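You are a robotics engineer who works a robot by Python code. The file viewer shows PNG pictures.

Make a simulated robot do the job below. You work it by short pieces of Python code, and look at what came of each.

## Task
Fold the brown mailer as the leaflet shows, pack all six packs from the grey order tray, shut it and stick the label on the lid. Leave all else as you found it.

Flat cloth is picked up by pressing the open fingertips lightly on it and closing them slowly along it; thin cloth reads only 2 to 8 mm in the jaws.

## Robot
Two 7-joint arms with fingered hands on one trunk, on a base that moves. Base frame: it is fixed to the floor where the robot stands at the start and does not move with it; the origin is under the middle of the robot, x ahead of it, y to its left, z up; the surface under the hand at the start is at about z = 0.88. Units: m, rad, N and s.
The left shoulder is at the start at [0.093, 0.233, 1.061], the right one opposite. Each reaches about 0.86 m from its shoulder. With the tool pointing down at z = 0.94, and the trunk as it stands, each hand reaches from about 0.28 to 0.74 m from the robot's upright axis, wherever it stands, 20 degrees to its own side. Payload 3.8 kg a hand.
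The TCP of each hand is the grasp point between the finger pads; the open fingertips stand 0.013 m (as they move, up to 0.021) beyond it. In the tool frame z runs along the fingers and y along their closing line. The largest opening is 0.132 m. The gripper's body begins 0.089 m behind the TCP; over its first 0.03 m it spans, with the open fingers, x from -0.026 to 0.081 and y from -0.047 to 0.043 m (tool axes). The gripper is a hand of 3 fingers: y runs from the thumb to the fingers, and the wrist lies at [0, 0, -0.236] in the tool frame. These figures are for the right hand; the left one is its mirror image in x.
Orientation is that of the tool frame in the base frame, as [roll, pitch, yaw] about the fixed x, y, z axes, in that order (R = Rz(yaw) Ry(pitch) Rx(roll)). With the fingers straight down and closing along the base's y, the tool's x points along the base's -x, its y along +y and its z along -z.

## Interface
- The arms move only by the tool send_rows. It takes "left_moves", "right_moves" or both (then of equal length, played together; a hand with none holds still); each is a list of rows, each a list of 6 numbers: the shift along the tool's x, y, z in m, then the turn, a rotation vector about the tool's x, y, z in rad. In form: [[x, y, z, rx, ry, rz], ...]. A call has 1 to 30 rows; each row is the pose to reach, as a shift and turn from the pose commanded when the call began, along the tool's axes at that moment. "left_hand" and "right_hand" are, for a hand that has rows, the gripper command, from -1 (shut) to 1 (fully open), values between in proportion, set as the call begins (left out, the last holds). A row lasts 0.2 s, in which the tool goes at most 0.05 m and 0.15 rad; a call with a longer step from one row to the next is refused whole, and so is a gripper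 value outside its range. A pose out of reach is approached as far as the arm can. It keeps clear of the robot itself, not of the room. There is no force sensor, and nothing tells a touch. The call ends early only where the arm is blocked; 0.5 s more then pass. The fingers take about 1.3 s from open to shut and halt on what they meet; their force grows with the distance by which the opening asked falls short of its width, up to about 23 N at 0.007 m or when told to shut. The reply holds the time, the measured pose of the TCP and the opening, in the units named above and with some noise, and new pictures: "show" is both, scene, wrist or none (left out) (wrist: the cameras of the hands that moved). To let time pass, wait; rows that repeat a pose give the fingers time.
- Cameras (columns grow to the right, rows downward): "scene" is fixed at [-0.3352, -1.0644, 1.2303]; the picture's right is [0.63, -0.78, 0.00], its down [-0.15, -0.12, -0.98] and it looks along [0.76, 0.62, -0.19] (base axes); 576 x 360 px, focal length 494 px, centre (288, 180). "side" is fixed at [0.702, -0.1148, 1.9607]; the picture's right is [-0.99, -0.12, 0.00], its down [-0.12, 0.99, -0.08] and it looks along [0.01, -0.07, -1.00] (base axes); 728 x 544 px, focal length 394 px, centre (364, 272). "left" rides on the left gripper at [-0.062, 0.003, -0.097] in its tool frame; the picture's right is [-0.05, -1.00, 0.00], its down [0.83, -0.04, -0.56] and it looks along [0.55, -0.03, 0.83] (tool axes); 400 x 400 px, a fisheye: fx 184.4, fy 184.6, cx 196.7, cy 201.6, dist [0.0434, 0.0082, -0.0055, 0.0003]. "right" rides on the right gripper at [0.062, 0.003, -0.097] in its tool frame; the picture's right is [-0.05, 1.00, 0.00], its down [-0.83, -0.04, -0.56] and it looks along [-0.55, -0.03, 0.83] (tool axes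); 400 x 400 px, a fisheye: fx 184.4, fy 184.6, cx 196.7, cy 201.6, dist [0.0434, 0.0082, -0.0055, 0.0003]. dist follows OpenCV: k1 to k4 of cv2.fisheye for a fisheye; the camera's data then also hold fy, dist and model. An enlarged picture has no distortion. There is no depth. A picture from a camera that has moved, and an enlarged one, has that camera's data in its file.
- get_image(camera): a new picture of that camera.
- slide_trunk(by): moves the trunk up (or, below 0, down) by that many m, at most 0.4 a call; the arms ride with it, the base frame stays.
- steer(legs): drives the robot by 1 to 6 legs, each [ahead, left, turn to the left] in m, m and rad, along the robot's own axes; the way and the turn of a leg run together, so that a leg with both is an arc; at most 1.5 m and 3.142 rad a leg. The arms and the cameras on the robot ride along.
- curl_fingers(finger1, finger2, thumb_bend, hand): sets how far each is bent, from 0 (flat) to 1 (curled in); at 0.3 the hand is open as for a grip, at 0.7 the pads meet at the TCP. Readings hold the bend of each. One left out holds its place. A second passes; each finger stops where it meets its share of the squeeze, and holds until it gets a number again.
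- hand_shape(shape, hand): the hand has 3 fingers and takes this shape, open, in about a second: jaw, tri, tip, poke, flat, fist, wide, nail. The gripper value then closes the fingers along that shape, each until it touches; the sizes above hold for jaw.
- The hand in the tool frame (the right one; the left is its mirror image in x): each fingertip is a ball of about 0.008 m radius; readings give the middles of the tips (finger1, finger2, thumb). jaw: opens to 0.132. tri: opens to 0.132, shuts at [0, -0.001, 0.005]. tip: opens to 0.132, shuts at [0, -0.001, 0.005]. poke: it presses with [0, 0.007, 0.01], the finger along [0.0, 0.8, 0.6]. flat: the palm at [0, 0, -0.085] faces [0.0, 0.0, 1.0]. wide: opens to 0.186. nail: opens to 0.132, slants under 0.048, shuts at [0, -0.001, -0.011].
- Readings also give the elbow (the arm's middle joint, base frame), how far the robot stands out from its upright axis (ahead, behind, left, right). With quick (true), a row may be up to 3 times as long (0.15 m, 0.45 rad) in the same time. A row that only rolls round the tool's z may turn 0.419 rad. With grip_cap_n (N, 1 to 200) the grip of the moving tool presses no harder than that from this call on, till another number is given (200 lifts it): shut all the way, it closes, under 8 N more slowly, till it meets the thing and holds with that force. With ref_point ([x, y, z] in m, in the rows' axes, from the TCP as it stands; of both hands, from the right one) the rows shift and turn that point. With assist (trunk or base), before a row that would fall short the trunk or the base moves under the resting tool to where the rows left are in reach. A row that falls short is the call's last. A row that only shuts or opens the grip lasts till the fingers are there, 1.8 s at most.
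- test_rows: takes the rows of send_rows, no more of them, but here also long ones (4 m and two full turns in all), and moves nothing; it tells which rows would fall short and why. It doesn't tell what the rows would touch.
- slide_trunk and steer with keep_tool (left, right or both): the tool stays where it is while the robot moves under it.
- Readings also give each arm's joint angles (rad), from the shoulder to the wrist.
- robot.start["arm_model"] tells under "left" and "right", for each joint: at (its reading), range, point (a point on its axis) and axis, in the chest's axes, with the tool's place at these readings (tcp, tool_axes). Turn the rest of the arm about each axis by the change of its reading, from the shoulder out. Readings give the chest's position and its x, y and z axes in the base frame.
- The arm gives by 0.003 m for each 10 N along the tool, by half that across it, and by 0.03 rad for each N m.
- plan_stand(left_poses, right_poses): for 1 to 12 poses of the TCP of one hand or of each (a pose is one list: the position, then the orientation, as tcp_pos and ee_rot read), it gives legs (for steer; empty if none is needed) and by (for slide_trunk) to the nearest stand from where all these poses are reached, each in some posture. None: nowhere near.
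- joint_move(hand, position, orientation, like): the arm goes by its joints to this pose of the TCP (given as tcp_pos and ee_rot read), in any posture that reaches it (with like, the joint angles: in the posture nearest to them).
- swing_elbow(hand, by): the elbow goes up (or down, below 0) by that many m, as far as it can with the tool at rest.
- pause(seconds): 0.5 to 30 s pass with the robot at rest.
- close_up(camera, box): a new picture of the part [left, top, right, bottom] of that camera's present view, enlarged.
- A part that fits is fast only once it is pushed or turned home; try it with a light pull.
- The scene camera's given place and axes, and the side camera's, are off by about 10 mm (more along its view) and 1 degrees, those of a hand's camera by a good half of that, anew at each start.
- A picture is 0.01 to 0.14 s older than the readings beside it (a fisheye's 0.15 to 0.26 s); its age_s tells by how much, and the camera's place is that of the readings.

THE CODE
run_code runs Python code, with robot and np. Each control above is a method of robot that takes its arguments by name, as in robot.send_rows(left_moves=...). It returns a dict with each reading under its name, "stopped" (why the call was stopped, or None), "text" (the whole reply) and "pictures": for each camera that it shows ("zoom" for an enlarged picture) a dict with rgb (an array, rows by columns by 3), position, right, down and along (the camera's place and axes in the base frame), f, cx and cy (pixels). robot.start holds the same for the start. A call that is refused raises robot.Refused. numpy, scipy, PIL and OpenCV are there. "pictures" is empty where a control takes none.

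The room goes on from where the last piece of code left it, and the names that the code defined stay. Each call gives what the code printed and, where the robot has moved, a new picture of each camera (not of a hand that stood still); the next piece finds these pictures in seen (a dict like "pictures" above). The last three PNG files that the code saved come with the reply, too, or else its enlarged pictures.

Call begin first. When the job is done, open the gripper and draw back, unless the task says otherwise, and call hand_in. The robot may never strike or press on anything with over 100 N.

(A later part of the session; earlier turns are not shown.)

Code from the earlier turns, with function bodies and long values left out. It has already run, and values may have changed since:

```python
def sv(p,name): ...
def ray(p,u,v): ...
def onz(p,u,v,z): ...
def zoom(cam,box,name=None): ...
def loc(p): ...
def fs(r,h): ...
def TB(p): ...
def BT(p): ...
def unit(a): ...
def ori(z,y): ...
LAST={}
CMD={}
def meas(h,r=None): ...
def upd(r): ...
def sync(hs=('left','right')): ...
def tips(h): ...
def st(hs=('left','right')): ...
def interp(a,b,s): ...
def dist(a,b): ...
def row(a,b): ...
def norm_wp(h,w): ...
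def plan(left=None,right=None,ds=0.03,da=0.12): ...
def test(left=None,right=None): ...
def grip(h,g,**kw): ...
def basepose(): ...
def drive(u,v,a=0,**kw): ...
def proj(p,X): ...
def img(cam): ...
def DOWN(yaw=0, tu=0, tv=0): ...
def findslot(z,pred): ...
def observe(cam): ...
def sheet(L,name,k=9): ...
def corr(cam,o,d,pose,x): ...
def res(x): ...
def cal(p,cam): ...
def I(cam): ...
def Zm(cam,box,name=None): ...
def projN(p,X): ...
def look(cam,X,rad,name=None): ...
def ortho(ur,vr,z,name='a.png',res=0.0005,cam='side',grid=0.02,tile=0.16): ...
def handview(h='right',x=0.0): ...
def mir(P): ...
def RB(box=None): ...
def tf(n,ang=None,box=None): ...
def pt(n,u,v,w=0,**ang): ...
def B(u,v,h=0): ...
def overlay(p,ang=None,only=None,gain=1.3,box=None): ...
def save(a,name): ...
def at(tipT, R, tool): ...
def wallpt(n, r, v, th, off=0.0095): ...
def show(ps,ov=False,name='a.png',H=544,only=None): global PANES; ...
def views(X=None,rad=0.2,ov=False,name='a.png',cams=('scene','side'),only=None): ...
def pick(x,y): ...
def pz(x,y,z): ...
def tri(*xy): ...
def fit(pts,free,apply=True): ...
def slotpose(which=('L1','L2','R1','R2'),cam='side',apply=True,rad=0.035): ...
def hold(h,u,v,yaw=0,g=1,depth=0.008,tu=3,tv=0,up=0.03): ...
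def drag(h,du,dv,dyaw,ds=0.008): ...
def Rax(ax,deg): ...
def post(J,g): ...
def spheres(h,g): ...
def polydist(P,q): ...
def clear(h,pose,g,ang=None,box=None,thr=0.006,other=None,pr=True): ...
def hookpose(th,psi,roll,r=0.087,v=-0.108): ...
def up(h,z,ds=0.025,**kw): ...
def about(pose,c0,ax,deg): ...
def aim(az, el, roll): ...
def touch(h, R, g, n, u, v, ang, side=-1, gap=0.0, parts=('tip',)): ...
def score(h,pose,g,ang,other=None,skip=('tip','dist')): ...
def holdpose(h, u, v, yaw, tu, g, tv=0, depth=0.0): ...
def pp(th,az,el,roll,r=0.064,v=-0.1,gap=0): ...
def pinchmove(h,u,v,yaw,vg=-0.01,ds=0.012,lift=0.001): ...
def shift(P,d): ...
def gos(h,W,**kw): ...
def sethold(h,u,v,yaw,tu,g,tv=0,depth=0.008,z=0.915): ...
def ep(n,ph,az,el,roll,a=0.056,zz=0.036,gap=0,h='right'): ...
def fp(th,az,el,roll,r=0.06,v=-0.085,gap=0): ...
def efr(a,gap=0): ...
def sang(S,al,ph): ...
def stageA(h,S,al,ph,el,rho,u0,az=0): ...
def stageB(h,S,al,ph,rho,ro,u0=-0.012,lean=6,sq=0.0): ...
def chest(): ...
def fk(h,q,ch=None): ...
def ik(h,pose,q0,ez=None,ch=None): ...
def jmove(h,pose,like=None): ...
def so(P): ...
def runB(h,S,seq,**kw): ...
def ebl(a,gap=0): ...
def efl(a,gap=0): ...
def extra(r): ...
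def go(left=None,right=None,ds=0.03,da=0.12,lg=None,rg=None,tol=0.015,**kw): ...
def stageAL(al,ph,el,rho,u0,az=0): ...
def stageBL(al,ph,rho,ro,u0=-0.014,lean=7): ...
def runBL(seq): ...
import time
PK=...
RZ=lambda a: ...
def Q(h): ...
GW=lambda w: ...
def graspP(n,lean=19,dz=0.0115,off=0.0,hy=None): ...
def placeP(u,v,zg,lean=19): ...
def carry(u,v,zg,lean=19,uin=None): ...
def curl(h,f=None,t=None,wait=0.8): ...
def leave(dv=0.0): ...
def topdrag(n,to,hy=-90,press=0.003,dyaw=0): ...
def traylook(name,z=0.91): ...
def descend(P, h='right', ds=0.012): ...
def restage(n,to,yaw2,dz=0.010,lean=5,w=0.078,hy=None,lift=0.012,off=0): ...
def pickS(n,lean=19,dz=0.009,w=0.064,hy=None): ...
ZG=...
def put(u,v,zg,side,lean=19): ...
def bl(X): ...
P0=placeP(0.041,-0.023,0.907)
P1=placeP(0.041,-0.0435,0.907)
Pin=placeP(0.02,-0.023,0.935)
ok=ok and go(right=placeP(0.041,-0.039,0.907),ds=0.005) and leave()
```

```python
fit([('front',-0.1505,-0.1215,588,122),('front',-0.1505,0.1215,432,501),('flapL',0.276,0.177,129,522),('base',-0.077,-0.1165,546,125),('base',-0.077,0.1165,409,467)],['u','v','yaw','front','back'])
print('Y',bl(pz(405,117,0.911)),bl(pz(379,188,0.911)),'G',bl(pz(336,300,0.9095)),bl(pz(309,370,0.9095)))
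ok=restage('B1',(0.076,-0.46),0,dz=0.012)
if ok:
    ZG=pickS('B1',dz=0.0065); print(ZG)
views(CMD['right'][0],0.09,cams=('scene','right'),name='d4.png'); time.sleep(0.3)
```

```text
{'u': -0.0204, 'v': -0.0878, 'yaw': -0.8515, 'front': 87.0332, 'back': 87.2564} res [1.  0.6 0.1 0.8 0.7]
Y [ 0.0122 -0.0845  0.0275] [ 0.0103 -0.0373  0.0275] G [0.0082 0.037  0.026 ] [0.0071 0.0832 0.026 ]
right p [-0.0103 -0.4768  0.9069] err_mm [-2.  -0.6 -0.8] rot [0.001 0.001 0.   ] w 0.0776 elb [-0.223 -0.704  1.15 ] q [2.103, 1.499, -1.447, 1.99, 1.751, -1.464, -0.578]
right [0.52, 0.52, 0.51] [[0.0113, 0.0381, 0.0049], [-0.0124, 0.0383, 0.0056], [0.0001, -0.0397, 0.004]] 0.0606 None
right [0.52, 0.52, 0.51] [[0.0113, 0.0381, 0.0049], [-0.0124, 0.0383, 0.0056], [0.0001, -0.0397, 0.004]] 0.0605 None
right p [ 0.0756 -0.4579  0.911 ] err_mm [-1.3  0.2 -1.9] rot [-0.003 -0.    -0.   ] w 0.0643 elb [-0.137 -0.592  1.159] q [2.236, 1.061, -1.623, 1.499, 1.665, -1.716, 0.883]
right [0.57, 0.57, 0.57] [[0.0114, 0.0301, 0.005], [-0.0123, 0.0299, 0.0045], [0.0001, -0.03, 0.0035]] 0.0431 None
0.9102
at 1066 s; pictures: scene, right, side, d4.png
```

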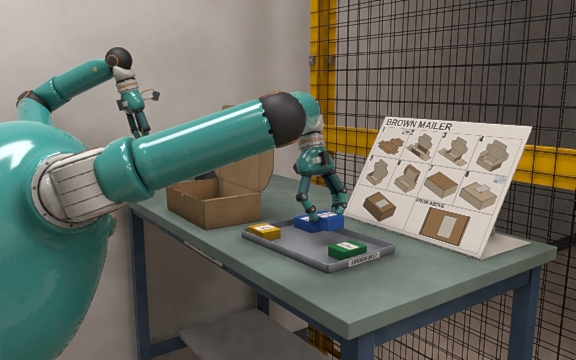

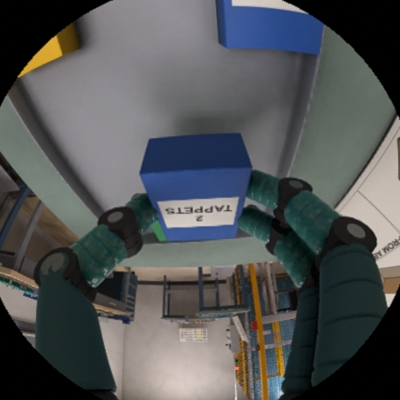

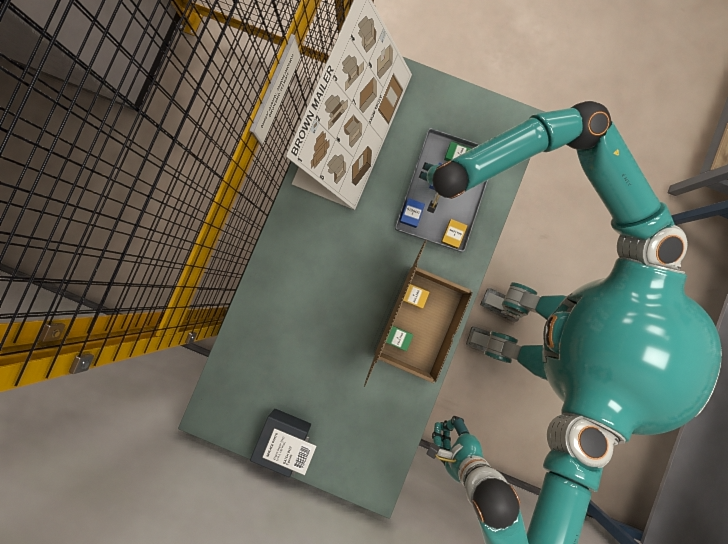

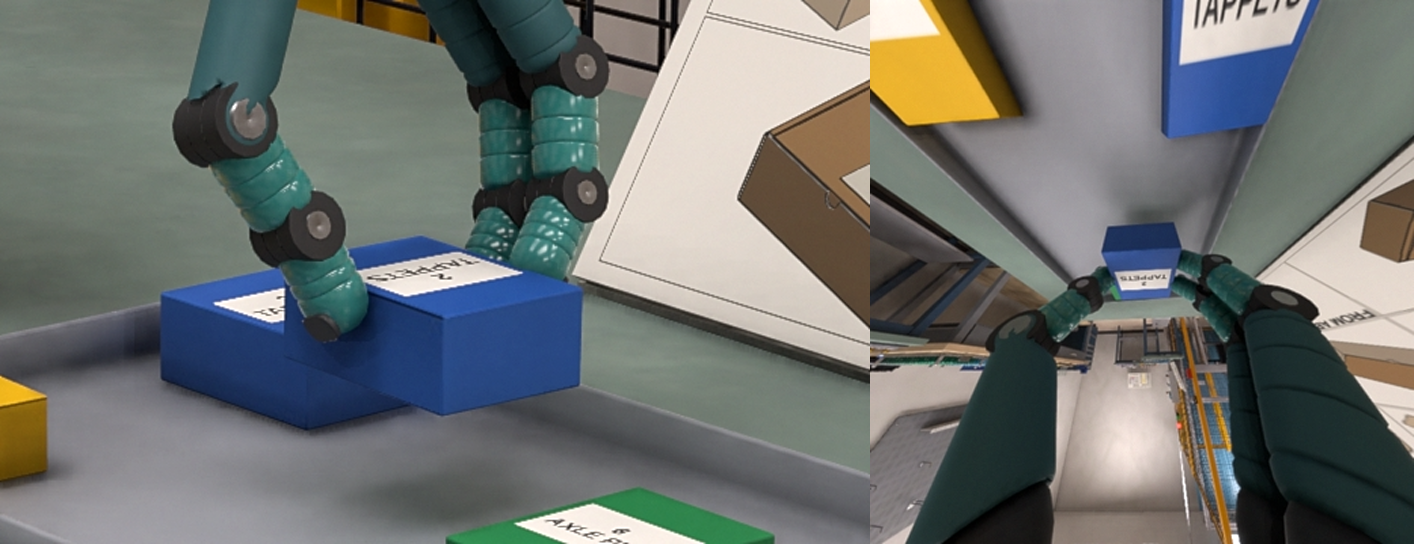

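```python
P=placeP(0.040,-0.001,ZG); Pin=placeP(0.02,-0.001,ZG)
W=[(np.r_[CMD['right'][0][:2],1.0],CMD['right'][1]),(np.array([-0.04,-0.37,1.01]),P[1]),(np.r_[-0.04,P[0][1],1.01],P[1]),(np.r_[Pin[0][:2],0.99],P[1]),(Pin[0]+[0,0,0.035],P[1])]
ok=go(right=W) and go(right=(P[0]+[0,0,0.02],P[1]),ds=0.008); st(['right'])
for dz in (0.012,0.008,0.004):
    ok=ok and go(right=(P[0]+[0,0,dz],P[1]),ds=0.004); st(['right']); fs(LAST,'right')
views(CMD['right'][0],0.07,cams=('left','right'),name='d4.png'); time.sleep(0.3)
```

```text
right p [ 0.0163 -0.0885  0.9288] err_mm [-1.8  0.8 -1.4] rot [-0.001  0.001 -0.001] w 0.0427 elb [-0.114 -0.38   1.178] q [2.424, 0.417, -1.525, 1.419, 1.621, -1.431, -0.024]
right p [ 0.0171 -0.0896  0.9214] err_mm [-1.  -0.2 -0.8] rot [-0.001  0.001 -0.001] w 0.0427 elb [-0.111 -0.381  1.17 ] q [2.412, 0.414, -1.531, 1.424, 1.607, -1.422, -0.017]
right [0.57, 0.57, 0.57] [[0.0114, 0.0301, 0.005], [-0.0123, 0.0299, 0.0045], [0.0001, -0.03, 0.0035]] 0.0427 None
right p [ 0.0173 -0.0904  0.9178] err_mm [-0.7 -1.1 -0.4] rot [-0.001  0.001  0.001] w 0.0427 elb [-0.112 -0.381  1.172] q [2.407, 0.414, -1.532, 1.428, 1.602, -1.419, -0.014]
right [0.57, 0.57, 0.57] [[0.0114, 0.0301, 0.005], [-0.0123, 0.0299, 0.0045], [0.0001, -0.03, 0.0035]] 0.0427 None
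right p [ 0.0182 -0.09    0.9162] err_mm [ 0.2 -0.6  2. ] rot [-0.001 -0.002 -0.002] w 0.0427 elb [-0.109 -0.381  1.172] q [2.403, 0.412, -1.534, 1.428, 1.599, -1.415, -0.012]
right [0.57, 0.57, 0.57] [[0.0114, 0.0301, 0.005], [-0.0123, 0.0299, 0.0045], [0.0001, -0.03, 0.0035]] 0.0427 None
at 1075 s; pictures: scene, right, side, d4.png
```

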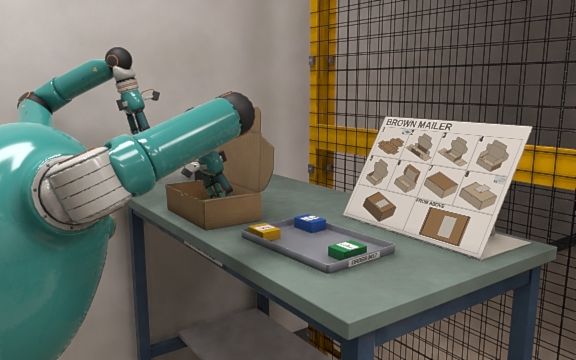

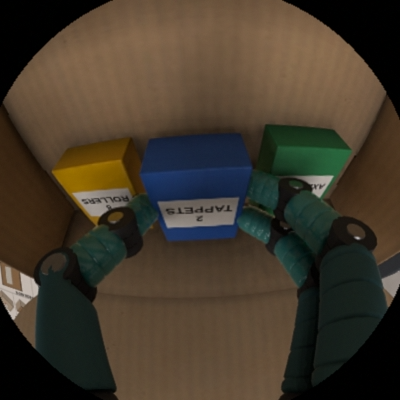

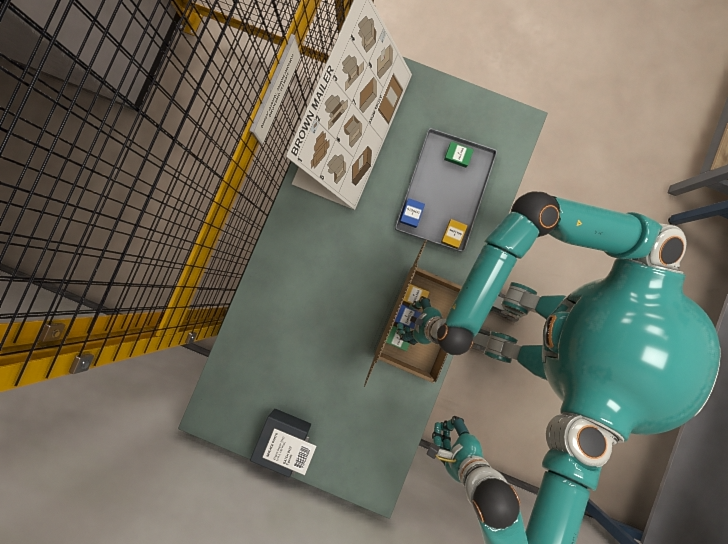

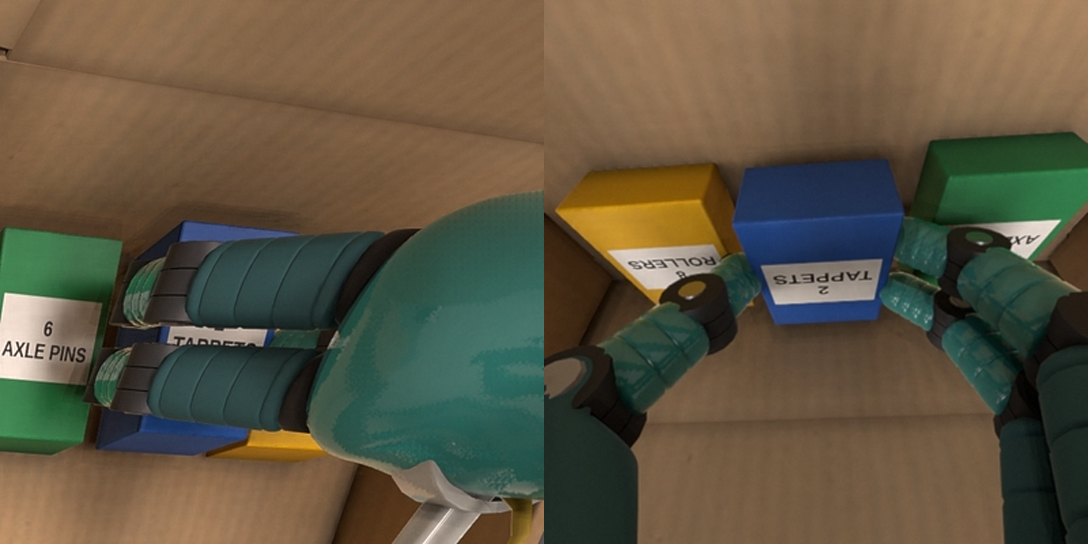

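```python
go(right=(P[0]+[0,0,0.006],P[1]),ds=0.004); grip('right',GW(0.052)); fs(LAST,'right')
ok=leave()
views(B(0.0,0.0,0.04),0.17,cams=('side','left'),name='d6.png')
# G1: long axis along u; gripped by its ends with the hand at -88.7
PK['G1']=[0.0522,-0.555,0.908,91.3]
if ok:
    ok=restage('G1',(0.062,-0.47),90,hy=-88.7,dz=0.009)
if ok:
    ZG=pickS('G1',lean=12,dz=0.0085,hy=0); print(ZG)
time.sleep(0.3)
```

```text
right [0.54, 0.54, 0.54] [[0.0115, 0.0337, 0.0055], [-0.0121, 0.0339, 0.0057], [-0.0006, -0.0338, 0.0045]] 0.0517 None
right p [ 0.0518 -0.5558  0.9053] err_mm [-1.5 -2.7  0.6] rot [ 0.    -0.001  0.002] w 0.077 elb [-0.204 -0.687  1.157] q [2.178, 1.421, -1.621, 1.599, 1.777, -1.536, 0.606]
right [0.51, 0.51, 0.52] [[0.0113, 0.0383, 0.005], [-0.0119, 0.038, 0.0056], [-0.0001, -0.0391, 0.0038]] 0.0607 None
right [0.51, 0.51, 0.52] [[0.0113, 0.0383, 0.005], [-0.0119, 0.038, 0.0056], [-0.0001, -0.0391, 0.0038]] 0.0607 None
right p [ 0.0621 -0.4718  0.9031] err_mm [-0.4 -2.2 -2. ] rot [ 0.002  0.002 -0.001] w 0.0636 elb [-0.2   -0.686  1.151] q [2.157, 1.401, -1.525, 1.819, 1.667, -1.365, -0.67]
right [0.57, 0.56, 0.57] [[0.0117, 0.0296, 0.0041], [-0.0122, 0.031, 0.005], [0.0005, -0.0299, 0.0044]] 0.0444 None
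0.9033
at 1100 s; pictures: scene, right, side, d6.png
```

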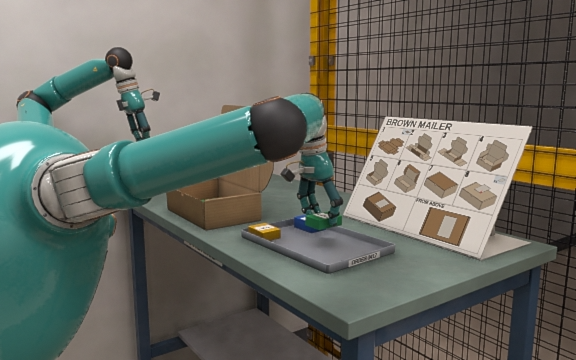

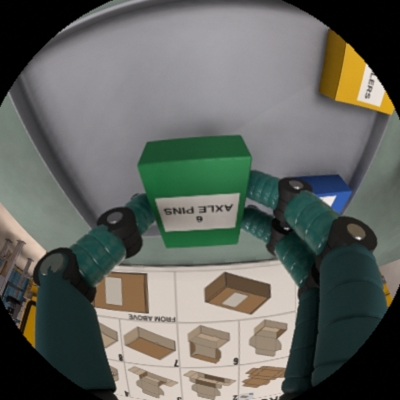

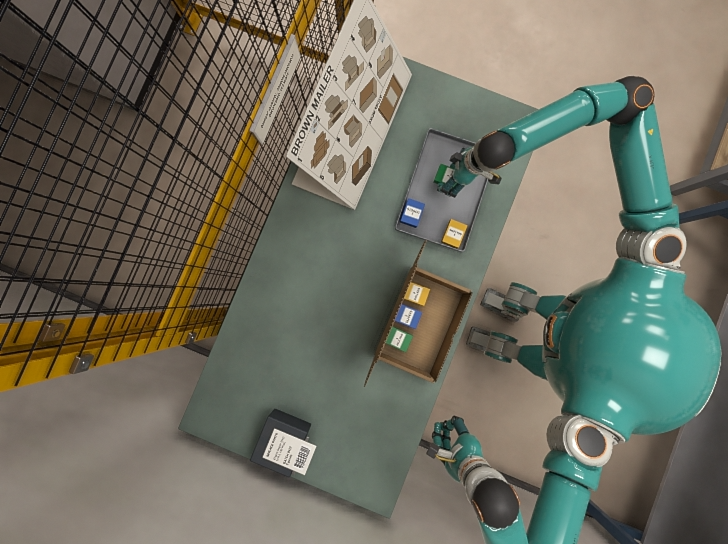

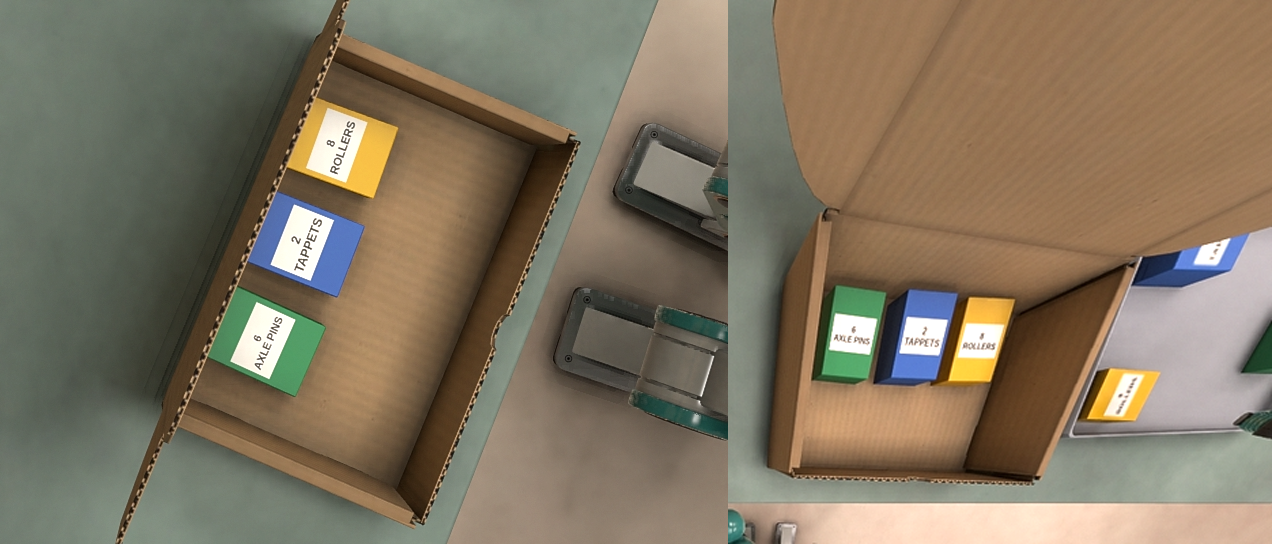

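```python
print('Y',bl(pz(397,128,0.911)),bl(pz(373,198,0.911)),'B',bl(pz(364,224,0.9155)),bl(pz(337,296,0.9155)),'G',bl(pz(326,326,0.9095)),bl(pz(295,395,0.9095)))
clear('right',placeP(-0.032,0.04,ZG,12),GW(0.046),thr=0.012)
ok=carry(-0.026,0.040,ZG,12,uin=-0.032) and go(right=placeP(-0.026,0.040,ZG+0.002,12),ds=0.004); st(['right'])
if ok:
    curl('right',f=0.41,wait=0.5); curl('right',t=0.735,wait=1.2); curl('right',t=0.6,wait=0.5); ok=leave(0.0015)
views(B(0.0,0.0,0.04),0.17,cams=('side','left'),name='d6.png'); time.sleep(0.3)
```

```text
Y [ 0.0131 -0.0905  0.0275] [ 0.0103 -0.0444  0.0275] B [ 0.01   -0.0272  0.032 ] [0.0084 0.0202 0.032 ] G [0.0067 0.0401 0.026 ] [0.0082 0.0866 0.026 ]
    f1tip/base:1 f1dist/base:5 thtip/base:5 f1tip/table:6 f2tip/base:6 thdist/base:9 f1dist/table:9 thtip/table:9 f2dist/base:10
err [-1.5 -1.   1.4] 0.0434
right p [-0.0469 -0.0487  0.9049] err_mm [-0.2 -1.3 -0.4] rot [ 0.001 -0.001  0.003] w 0.0434 elb [-0.122 -0.343  1.171] q [2.423, 0.293, -1.524, 1.396, 1.73, -1.419, 0.054]
right [0.41, 0.41, 0.57] [[0.0118, 0.0561, 0.0041], [-0.0121, 0.0552, 0.0051], [0.0005, -0.0299, 0.0044]] 0.0718 None
right [0.41, 0.41, 0.7] [[0.0115, 0.0566, 0.0054], [-0.0114, 0.0564, 0.0054], [-0.0002, -0.0063, 0.0045]] 0.0491 None
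right [0.41, 0.41, 0.6] [[0.0123, 0.0563, 0.0064], [-0.011, 0.0548, 0.0048], [-0.0002, -0.025, 0.004]] 0.0673 None
at 1117 s; pictures: scene, right, side, d6.png
```

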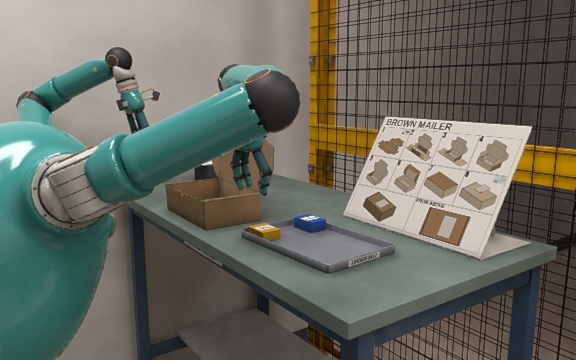

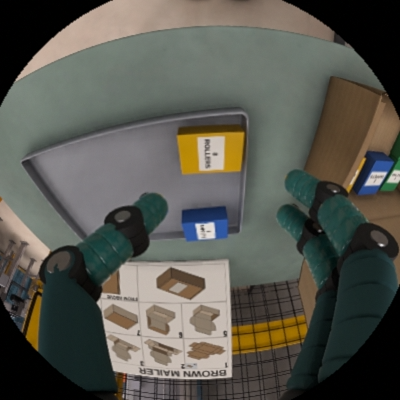

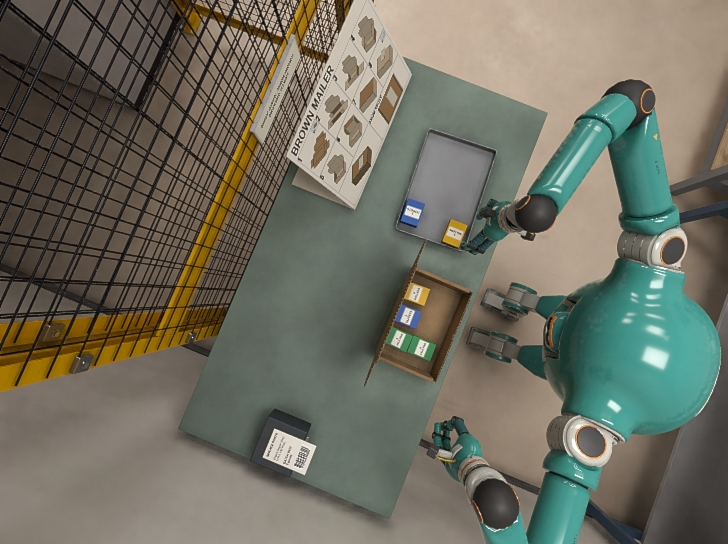

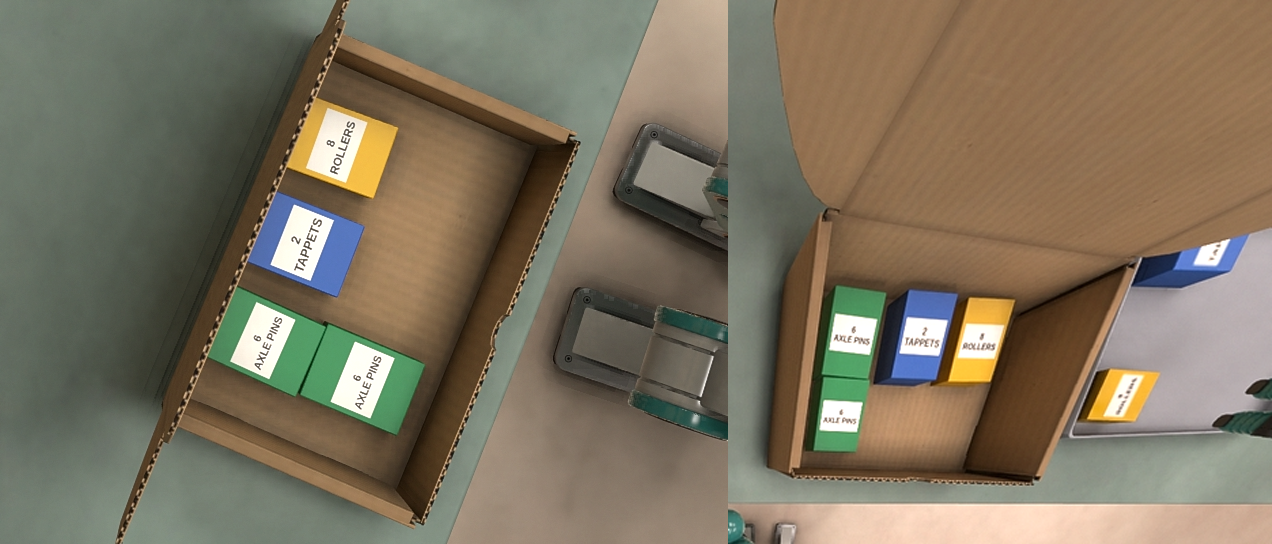

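```python
R=RZ(-90)@DOWN(0,12); w=0.064
grip('right',GW(w)); th=np.array(LAST['right_fingertips'][2]); print(th)
def thp(u,z,v=-0.3455): return at([u,v,z],R,th)
print(clear('right',thp(-0.035,0.901),GW(w),thr=0.02))
ok=go(right=[(np.array([-0.02,-0.36,0.99]),R),thp(-0.049,0.94)],grip_cap_n=12) and go(right=thp(-0.049,0.922),ds=0.008)
print(tips('right')); e=meas('right')[0]-CMD['right'][0]; print(e)
ok=ok and go(right=[thp(-0.0485,0.9115),thp(-0.047,0.9095)],ds=0.003); print(tips('right')); st(['right'])
views(np.array([-0.03,-0.345,0.91]),0.05,cams=('scene','right'),name='d4.png'); time.sleep(0.3)
```

```text
[-0.0004 -0.0401  0.0041]
    f1tip/tray:-36 thtip/tray:-32 f1dist/tray:-32 f2tip/tray:-31 thdist/tray:-28 f2dist/tray:-27 f1mid/tray:-12 f2mid/tray:-7 thmid/tray:-6
{('f1prox', 'tray'): np.float64(0.019795068452810104), ('f1mid', 'tray'): np.float64(-0.011986650669127455), ('f1dist', 'tray'): np.float64(-0.03204584740386545), ('f1dist', 'table'): np.float64(0.010954152596134588), ('f1tip', 'table'): np.float64(0.007101889786808931), ('f1tip', 'tray'): np.float64(-0.03589811021319111), ('f2mid', 'tray'): np.float64(-0.006996770089501217), ('f2dist', 'tray'): np.float64(-0.027055966824239212), ('f2dist', 'table'): np.float64(0.015944033175760826), ('f2tip', 'table'): np.float64(0.012091770366435169), ('f2tip', 'tray'): np.float64(-0.03090822963356487), ('thmid', 'tray'): np.float64(-0.005572327284707404), ('thdist', 'tray'): np.float64(-0.027715521824342164), ('thdist', 'table'): np.float64(0.015284478175657874), ('thtip', 'table'): np.float64(0.010706879399272957), ('thtip', 'tray'): np.float64(-0.03229312060072708)}
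[[ 0.03   -0.3342  0.9146]
 [ 0.0303 -0.3579  0.9212]
 [-0.0503 -0.3459  0.9201]]
[-0.0006 -0.0006 -0.0025]
[[ 0.03   -0.3344  0.9063]
 [ 0.0303 -0.3581  0.9129]
 [-0.0503 -0.3461  0.912 ]]
right p [-0.0095 -0.3451  0.9152] err_mm [-2.6 -0.8  1.8] rot [-0.002  0.002  0.   ] w 0.0651 elb [-0.134 -0.563  1.193] q [2.386, 0.988, -1.682, 1.78, 1.871, -1.569, 1.232]
at 1123 s; pictures: scene, right, side, d4.png
```

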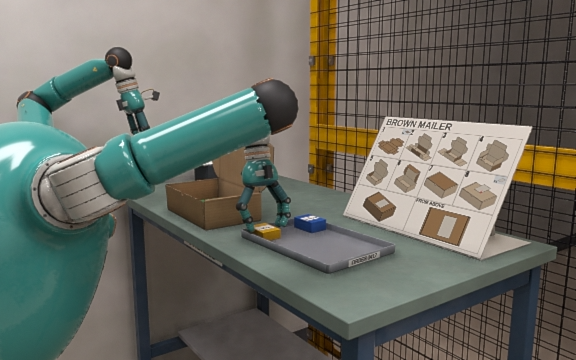

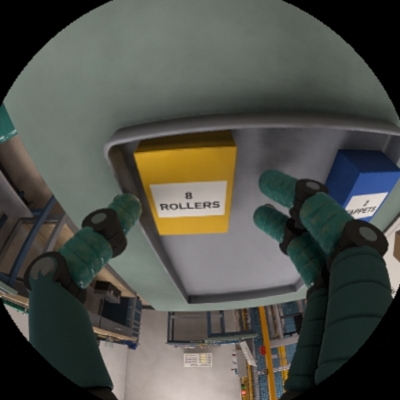

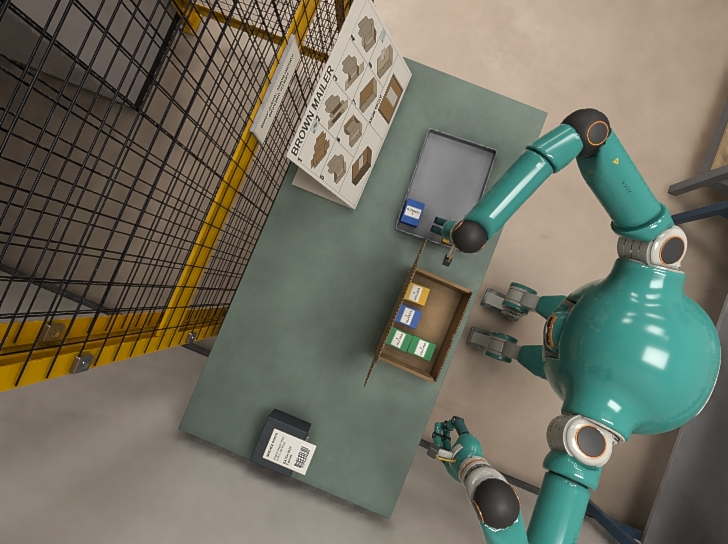

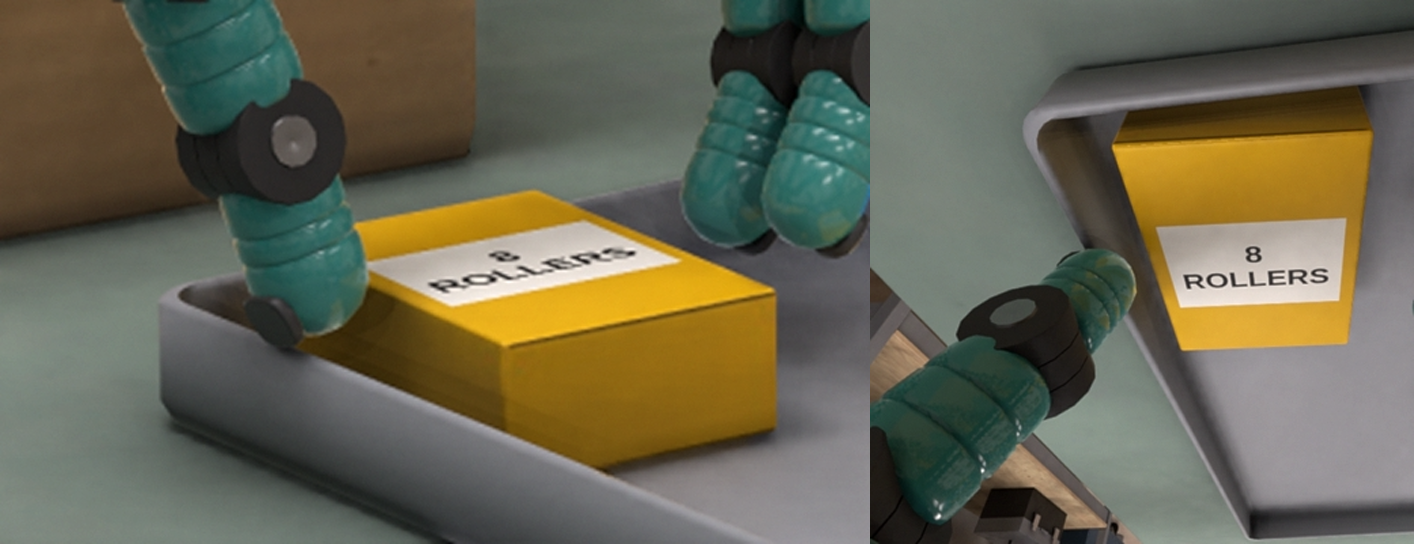

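```python
ok=go(right=[thp(-0.045,0.911),thp(-0.042,0.909),thp(-0.038,0.905),thp(-0.034,0.9025),thp(-0.027,0.9015)],ds=0.002); print(tips('right')); st(['right'])
views(np.array([-0.01,-0.345,0.91]),0.06,cams=('scene','right'),name='d4.png'); time.sleep(0.3)
```

```text
[[ 0.0519 -0.3352  0.8969]
 [ 0.0522 -0.3589  0.9035]
 [-0.0284 -0.3469  0.9024]]
right p [ 0.0124 -0.3459  0.9057] err_mm [-0.7 -1.6  0.3] rot [-0.002 -0.001  0.001] w 0.0643 elb [-0.125 -0.557  1.182] q [2.354, 0.958, -1.686, 1.698, 1.847, -1.566, 1.18]
at 1127 s; pictures: scene, right, side, d4.png
```

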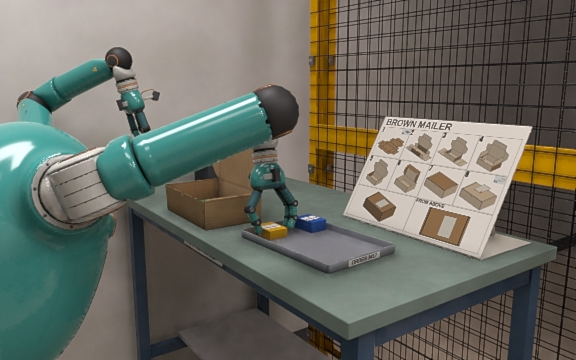

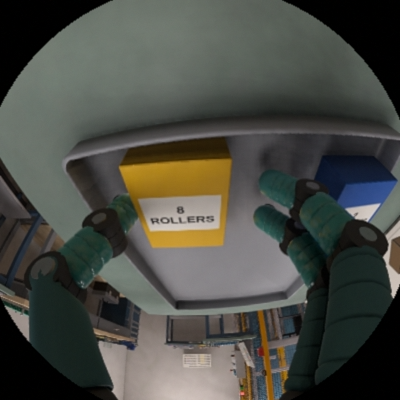

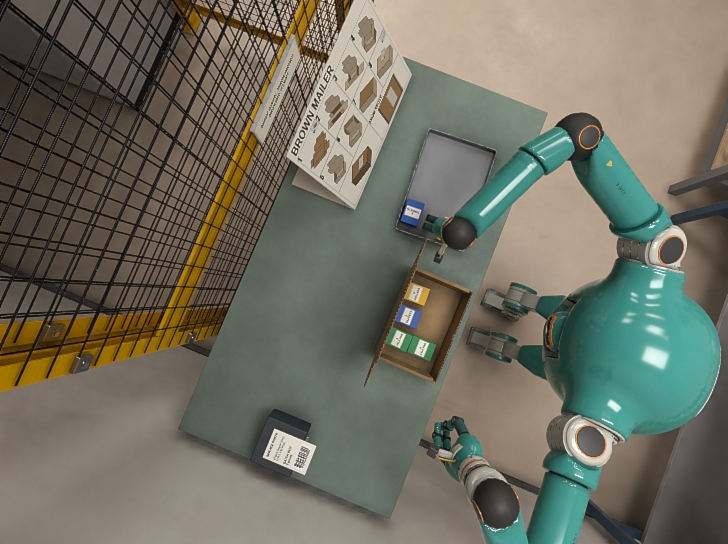

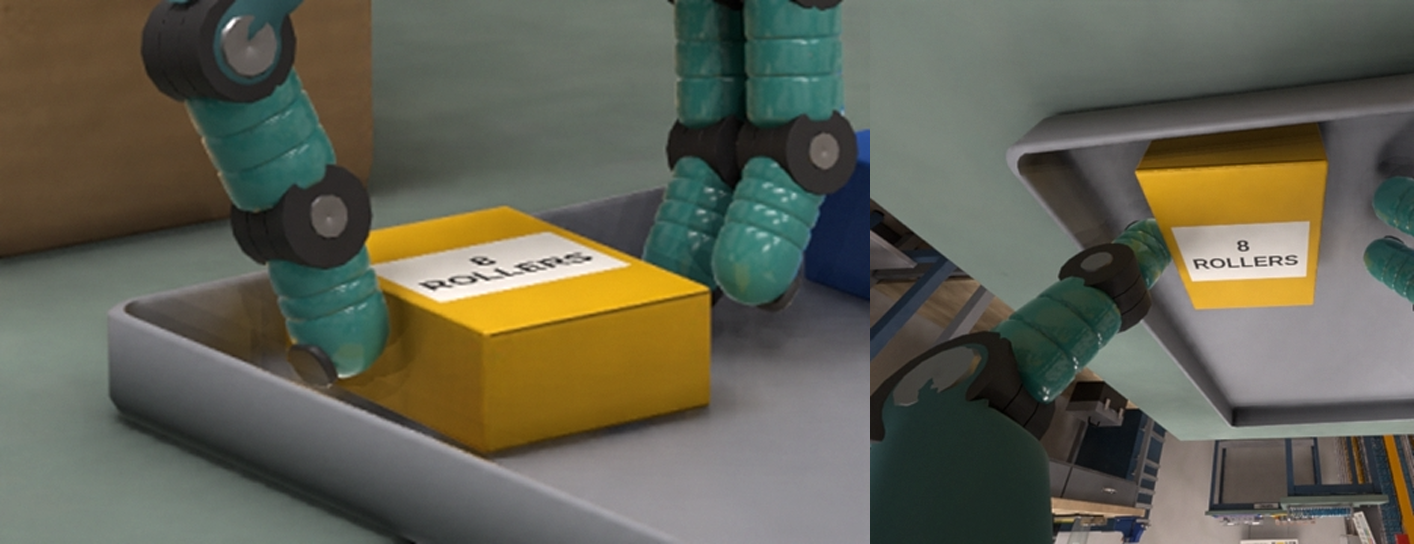

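```python
go(right=thp(-0.033,0.901),ds=0.003); grip('right',-1,grip_cap_n=12); fs(LAST,'right'); ZG=meas('right')[0][2]; print(ZG)
ok=0.04<LAST['right_width']<0.05
p,R=CMD['right']
ok=ok and go(right=[(p+[0,-0.003,0.03],R),(p+[-0.02,-0.03,0.06],R)],ds=0.012)
ok=ok and carry(-0.024,-0.042,ZG,12,uin=-0.031) and go(right=placeP(-0.024,-0.042,ZG+0.002,12),ds=0.004); st(['right'])
if ok:
    grip('right',-1,grip_cap_n=200)
    curl('right',t=0.41,wait=0.5)
    for i in range(3):
        curl('right',f=0.71,wait=0.8)
        if LAST['right_fingertips'][0][1]<0.011: break
views(CMD['right'][0],0.08,cams=('left','right'),name='d4.png'); time.sleep(0.3)
```

```text
right [0.57, 0.57, 0.57] [[0.0117, 0.0299, 0.0049], [-0.0126, 0.0302, 0.0056], [-0.0003, -0.0294, 0.0035]] 0.0439 None
0.9029
err [-0.4 -0.3  2. ] 0.0432
right p [-0.0478 -0.1311  0.9039] err_mm [-1.8 -1.7 -1. ] rot [0.001 0.002 0.001] w 0.0427 elb [-0.109 -0.423  1.185] q [2.402, 0.55, -1.541, 1.709, 1.707, -1.389, 0.11]
right [0.58, 0.58, 0.44] [[0.0114, 0.0292, 0.0053], [-0.0123, 0.0291, 0.0053], [0.0002, -0.0577, 0.0041]] 0.0713 None
right [0.71, 0.7, 0.42] [[0.0125, 0.006, 0.0042], [-0.0122, 0.0094, 0.0054], [0.0005, -0.0578, 0.0037]] 0.0503 None
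at 1143 s; pictures: scene, right, side, d4.png
```

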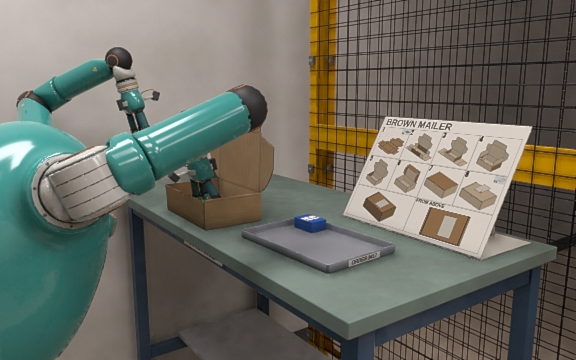

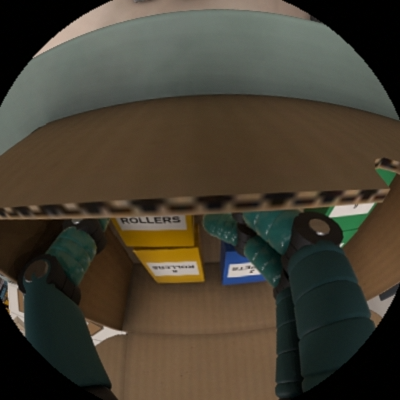

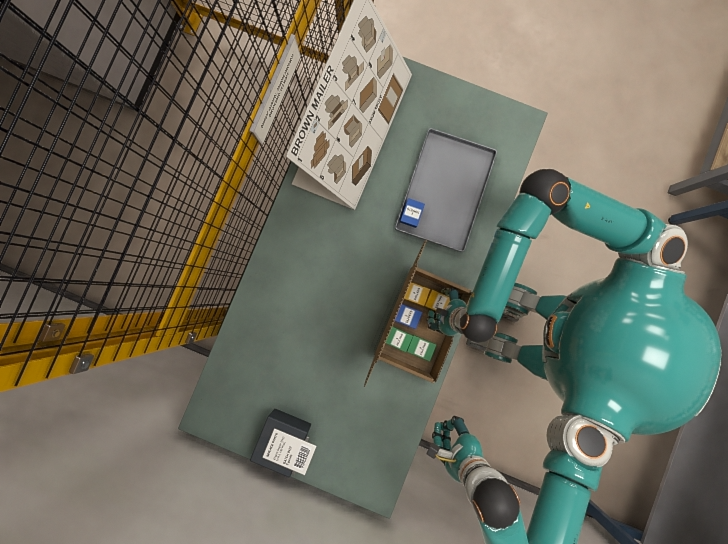

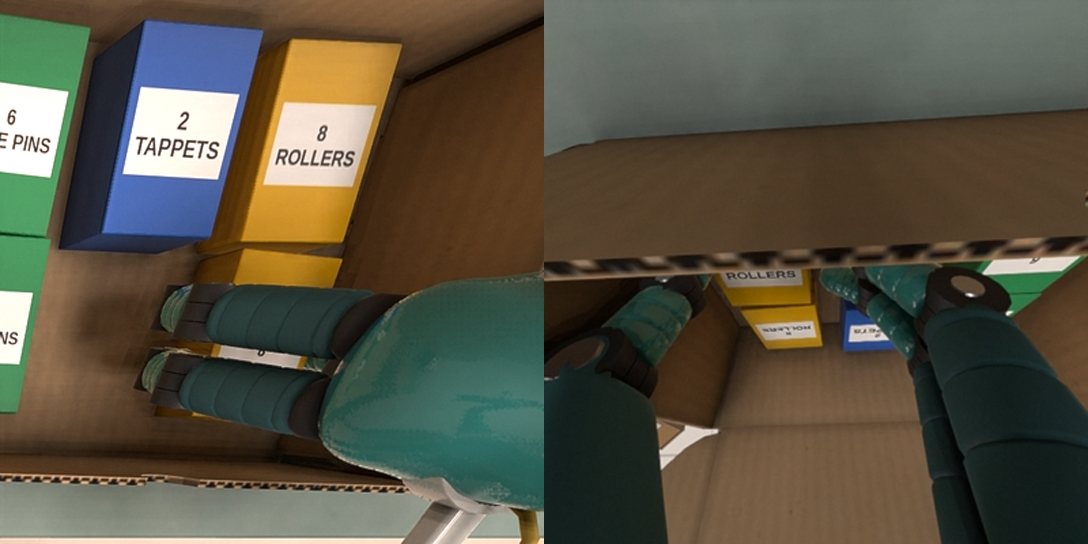

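```python
curl('right',f=0.6,wait=0.5); ok=leave(-0.001)
views(B(0.0,0.0,0.04),0.17,cams=('side','left'),name='d6.png')
if ok:
    ok=go(right=(np.array([0.03,-0.42,0.99]),DOWN(2,5))) and restage('B2',(0.07,-0.45),0,dz=0.0045,lean=3,w=0.073,lift=0.006)
if ok:
    ZG=pickS('B2',lean=8,dz=0.005); print(ZG)
time.sleep(0.3)
```

```text
right [0.6, 0.6, 0.43] [[0.0117, 0.0241, 0.005], [-0.0122, 0.0238, 0.0052], [0.0, -0.0579, 0.0034]] 0.0685 None
right p [ 0.1104 -0.3524  0.9154] err_mm [-0.3  0.2  0.2] rot [-0.004 -0.001 -0.004] w 0.0727 elb [-0.117 -0.561  1.149] q [2.21, 0.948, -1.515, 1.339, 1.799, -1.518, -0.737]
right [0.52, 0.52, 0.51] [[0.0124, 0.0365, 0.0057], [-0.0123, 0.0376, 0.0057], [0.0004, -0.0398, 0.0045]] 0.0609 None
right [0.52, 0.52, 0.51] [[0.0124, 0.0365, 0.0057], [-0.0122, 0.0384, 0.0049], [-0.0006, -0.0412, 0.0039]] 0.0605 None
right p [ 0.0695 -0.4503  0.9132] err_mm [-1.2 -1.5 -1.5] rot [ 0.002  0.002 -0.002] w 0.064 elb [-0.152 -0.617  1.171] q [2.283, 1.155, -1.672, 1.536, 1.813, -1.564, 0.831]
right [0.57, 0.56, 0.57] [[0.0117, 0.0298, 0.0053], [-0.0118, 0.0307, 0.005], [-0.0002, -0.0295, 0.0041]] 0.0437 None
0.913
at 1167 s; pictures: scene, right, side, d6.png
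```

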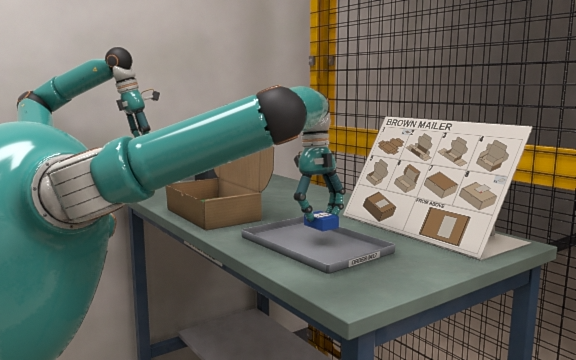

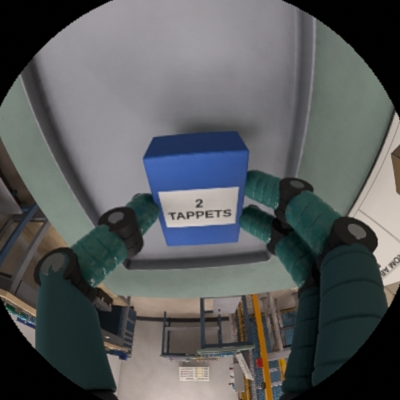

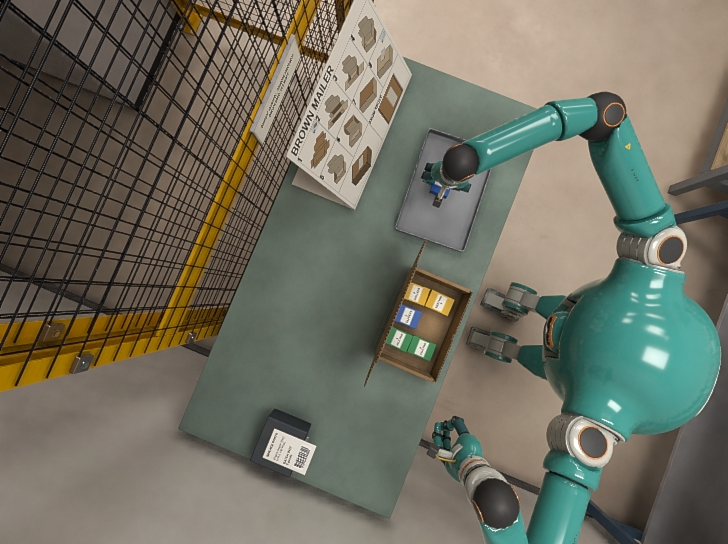

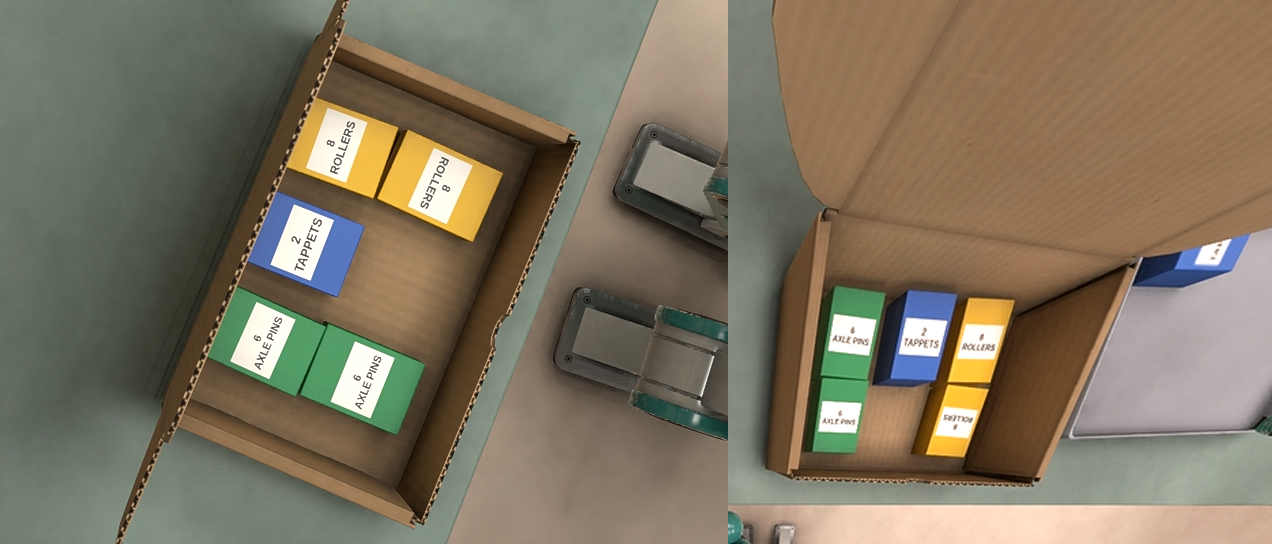

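```python
print('Y',bl(pz(502,172,0.911)),bl(pz(472,241,0.911)),bl(pz(378,199,0.911)),'G',bl(pz(424,364,0.9095)),bl(pz(395,434,0.9095)),bl(pz(328,324,0.9095)))
vm=-0.003
P=placeP(-0.024,vm,ZG,8); Pin=placeP(-0.031,vm,ZG,8)
W=[(np.r_[CMD['right'][0][:2],1.0],CMD['right'][1]),(np.array([-0.05,-0.37,1.01]),P[1]),(np.r_[-0.05,P[0][1],1.01],P[1]),(np.r_[Pin[0][:2],0.99],P[1]),(Pin[0]+[0,0,0.035],P[1])]
ok=go(right=W) and go(right=[(Pin[0]+[0,0,0.014],P[1]),(P[0]+[0,0,0.008],P[1]),(P[0]+[0,0,0.002],P[1])],ds=0.005); st(['right'])
if ok:
    grip('right',GW(0.052)); fs(LAST,'right'); ok=leave()
views(B(0.0,0.0,0.04),0.17,cams=('side','left'),name='d6.png'); time.sleep(0.3)
```

```text
Y [-0.0574 -0.0907  0.0275] [-0.0564 -0.0438  0.0275] [ 0.0072 -0.0451  0.0275] G [-0.058   0.0379  0.026 ] [-0.0578  0.0845  0.026 ] [0.0061 0.0384 0.026 ]
right p [-0.0451 -0.0905  0.9152] err_mm [-0.  -0.1  0.2] rot [0.001 0.002 0.002] w 0.0434 elb [-0.112 -0.384  1.178] q [2.416, 0.429, -1.517, 1.497, 1.801, -1.429, 0.014]
right [0.55, 0.54, 0.55] [[0.0113, 0.0326, 0.0054], [-0.0116, 0.0339, 0.0051], [-0.0001, -0.0336, 0.0038]] 0.0503 None
at 1180 s; pictures: scene, right, side, d6.png
```

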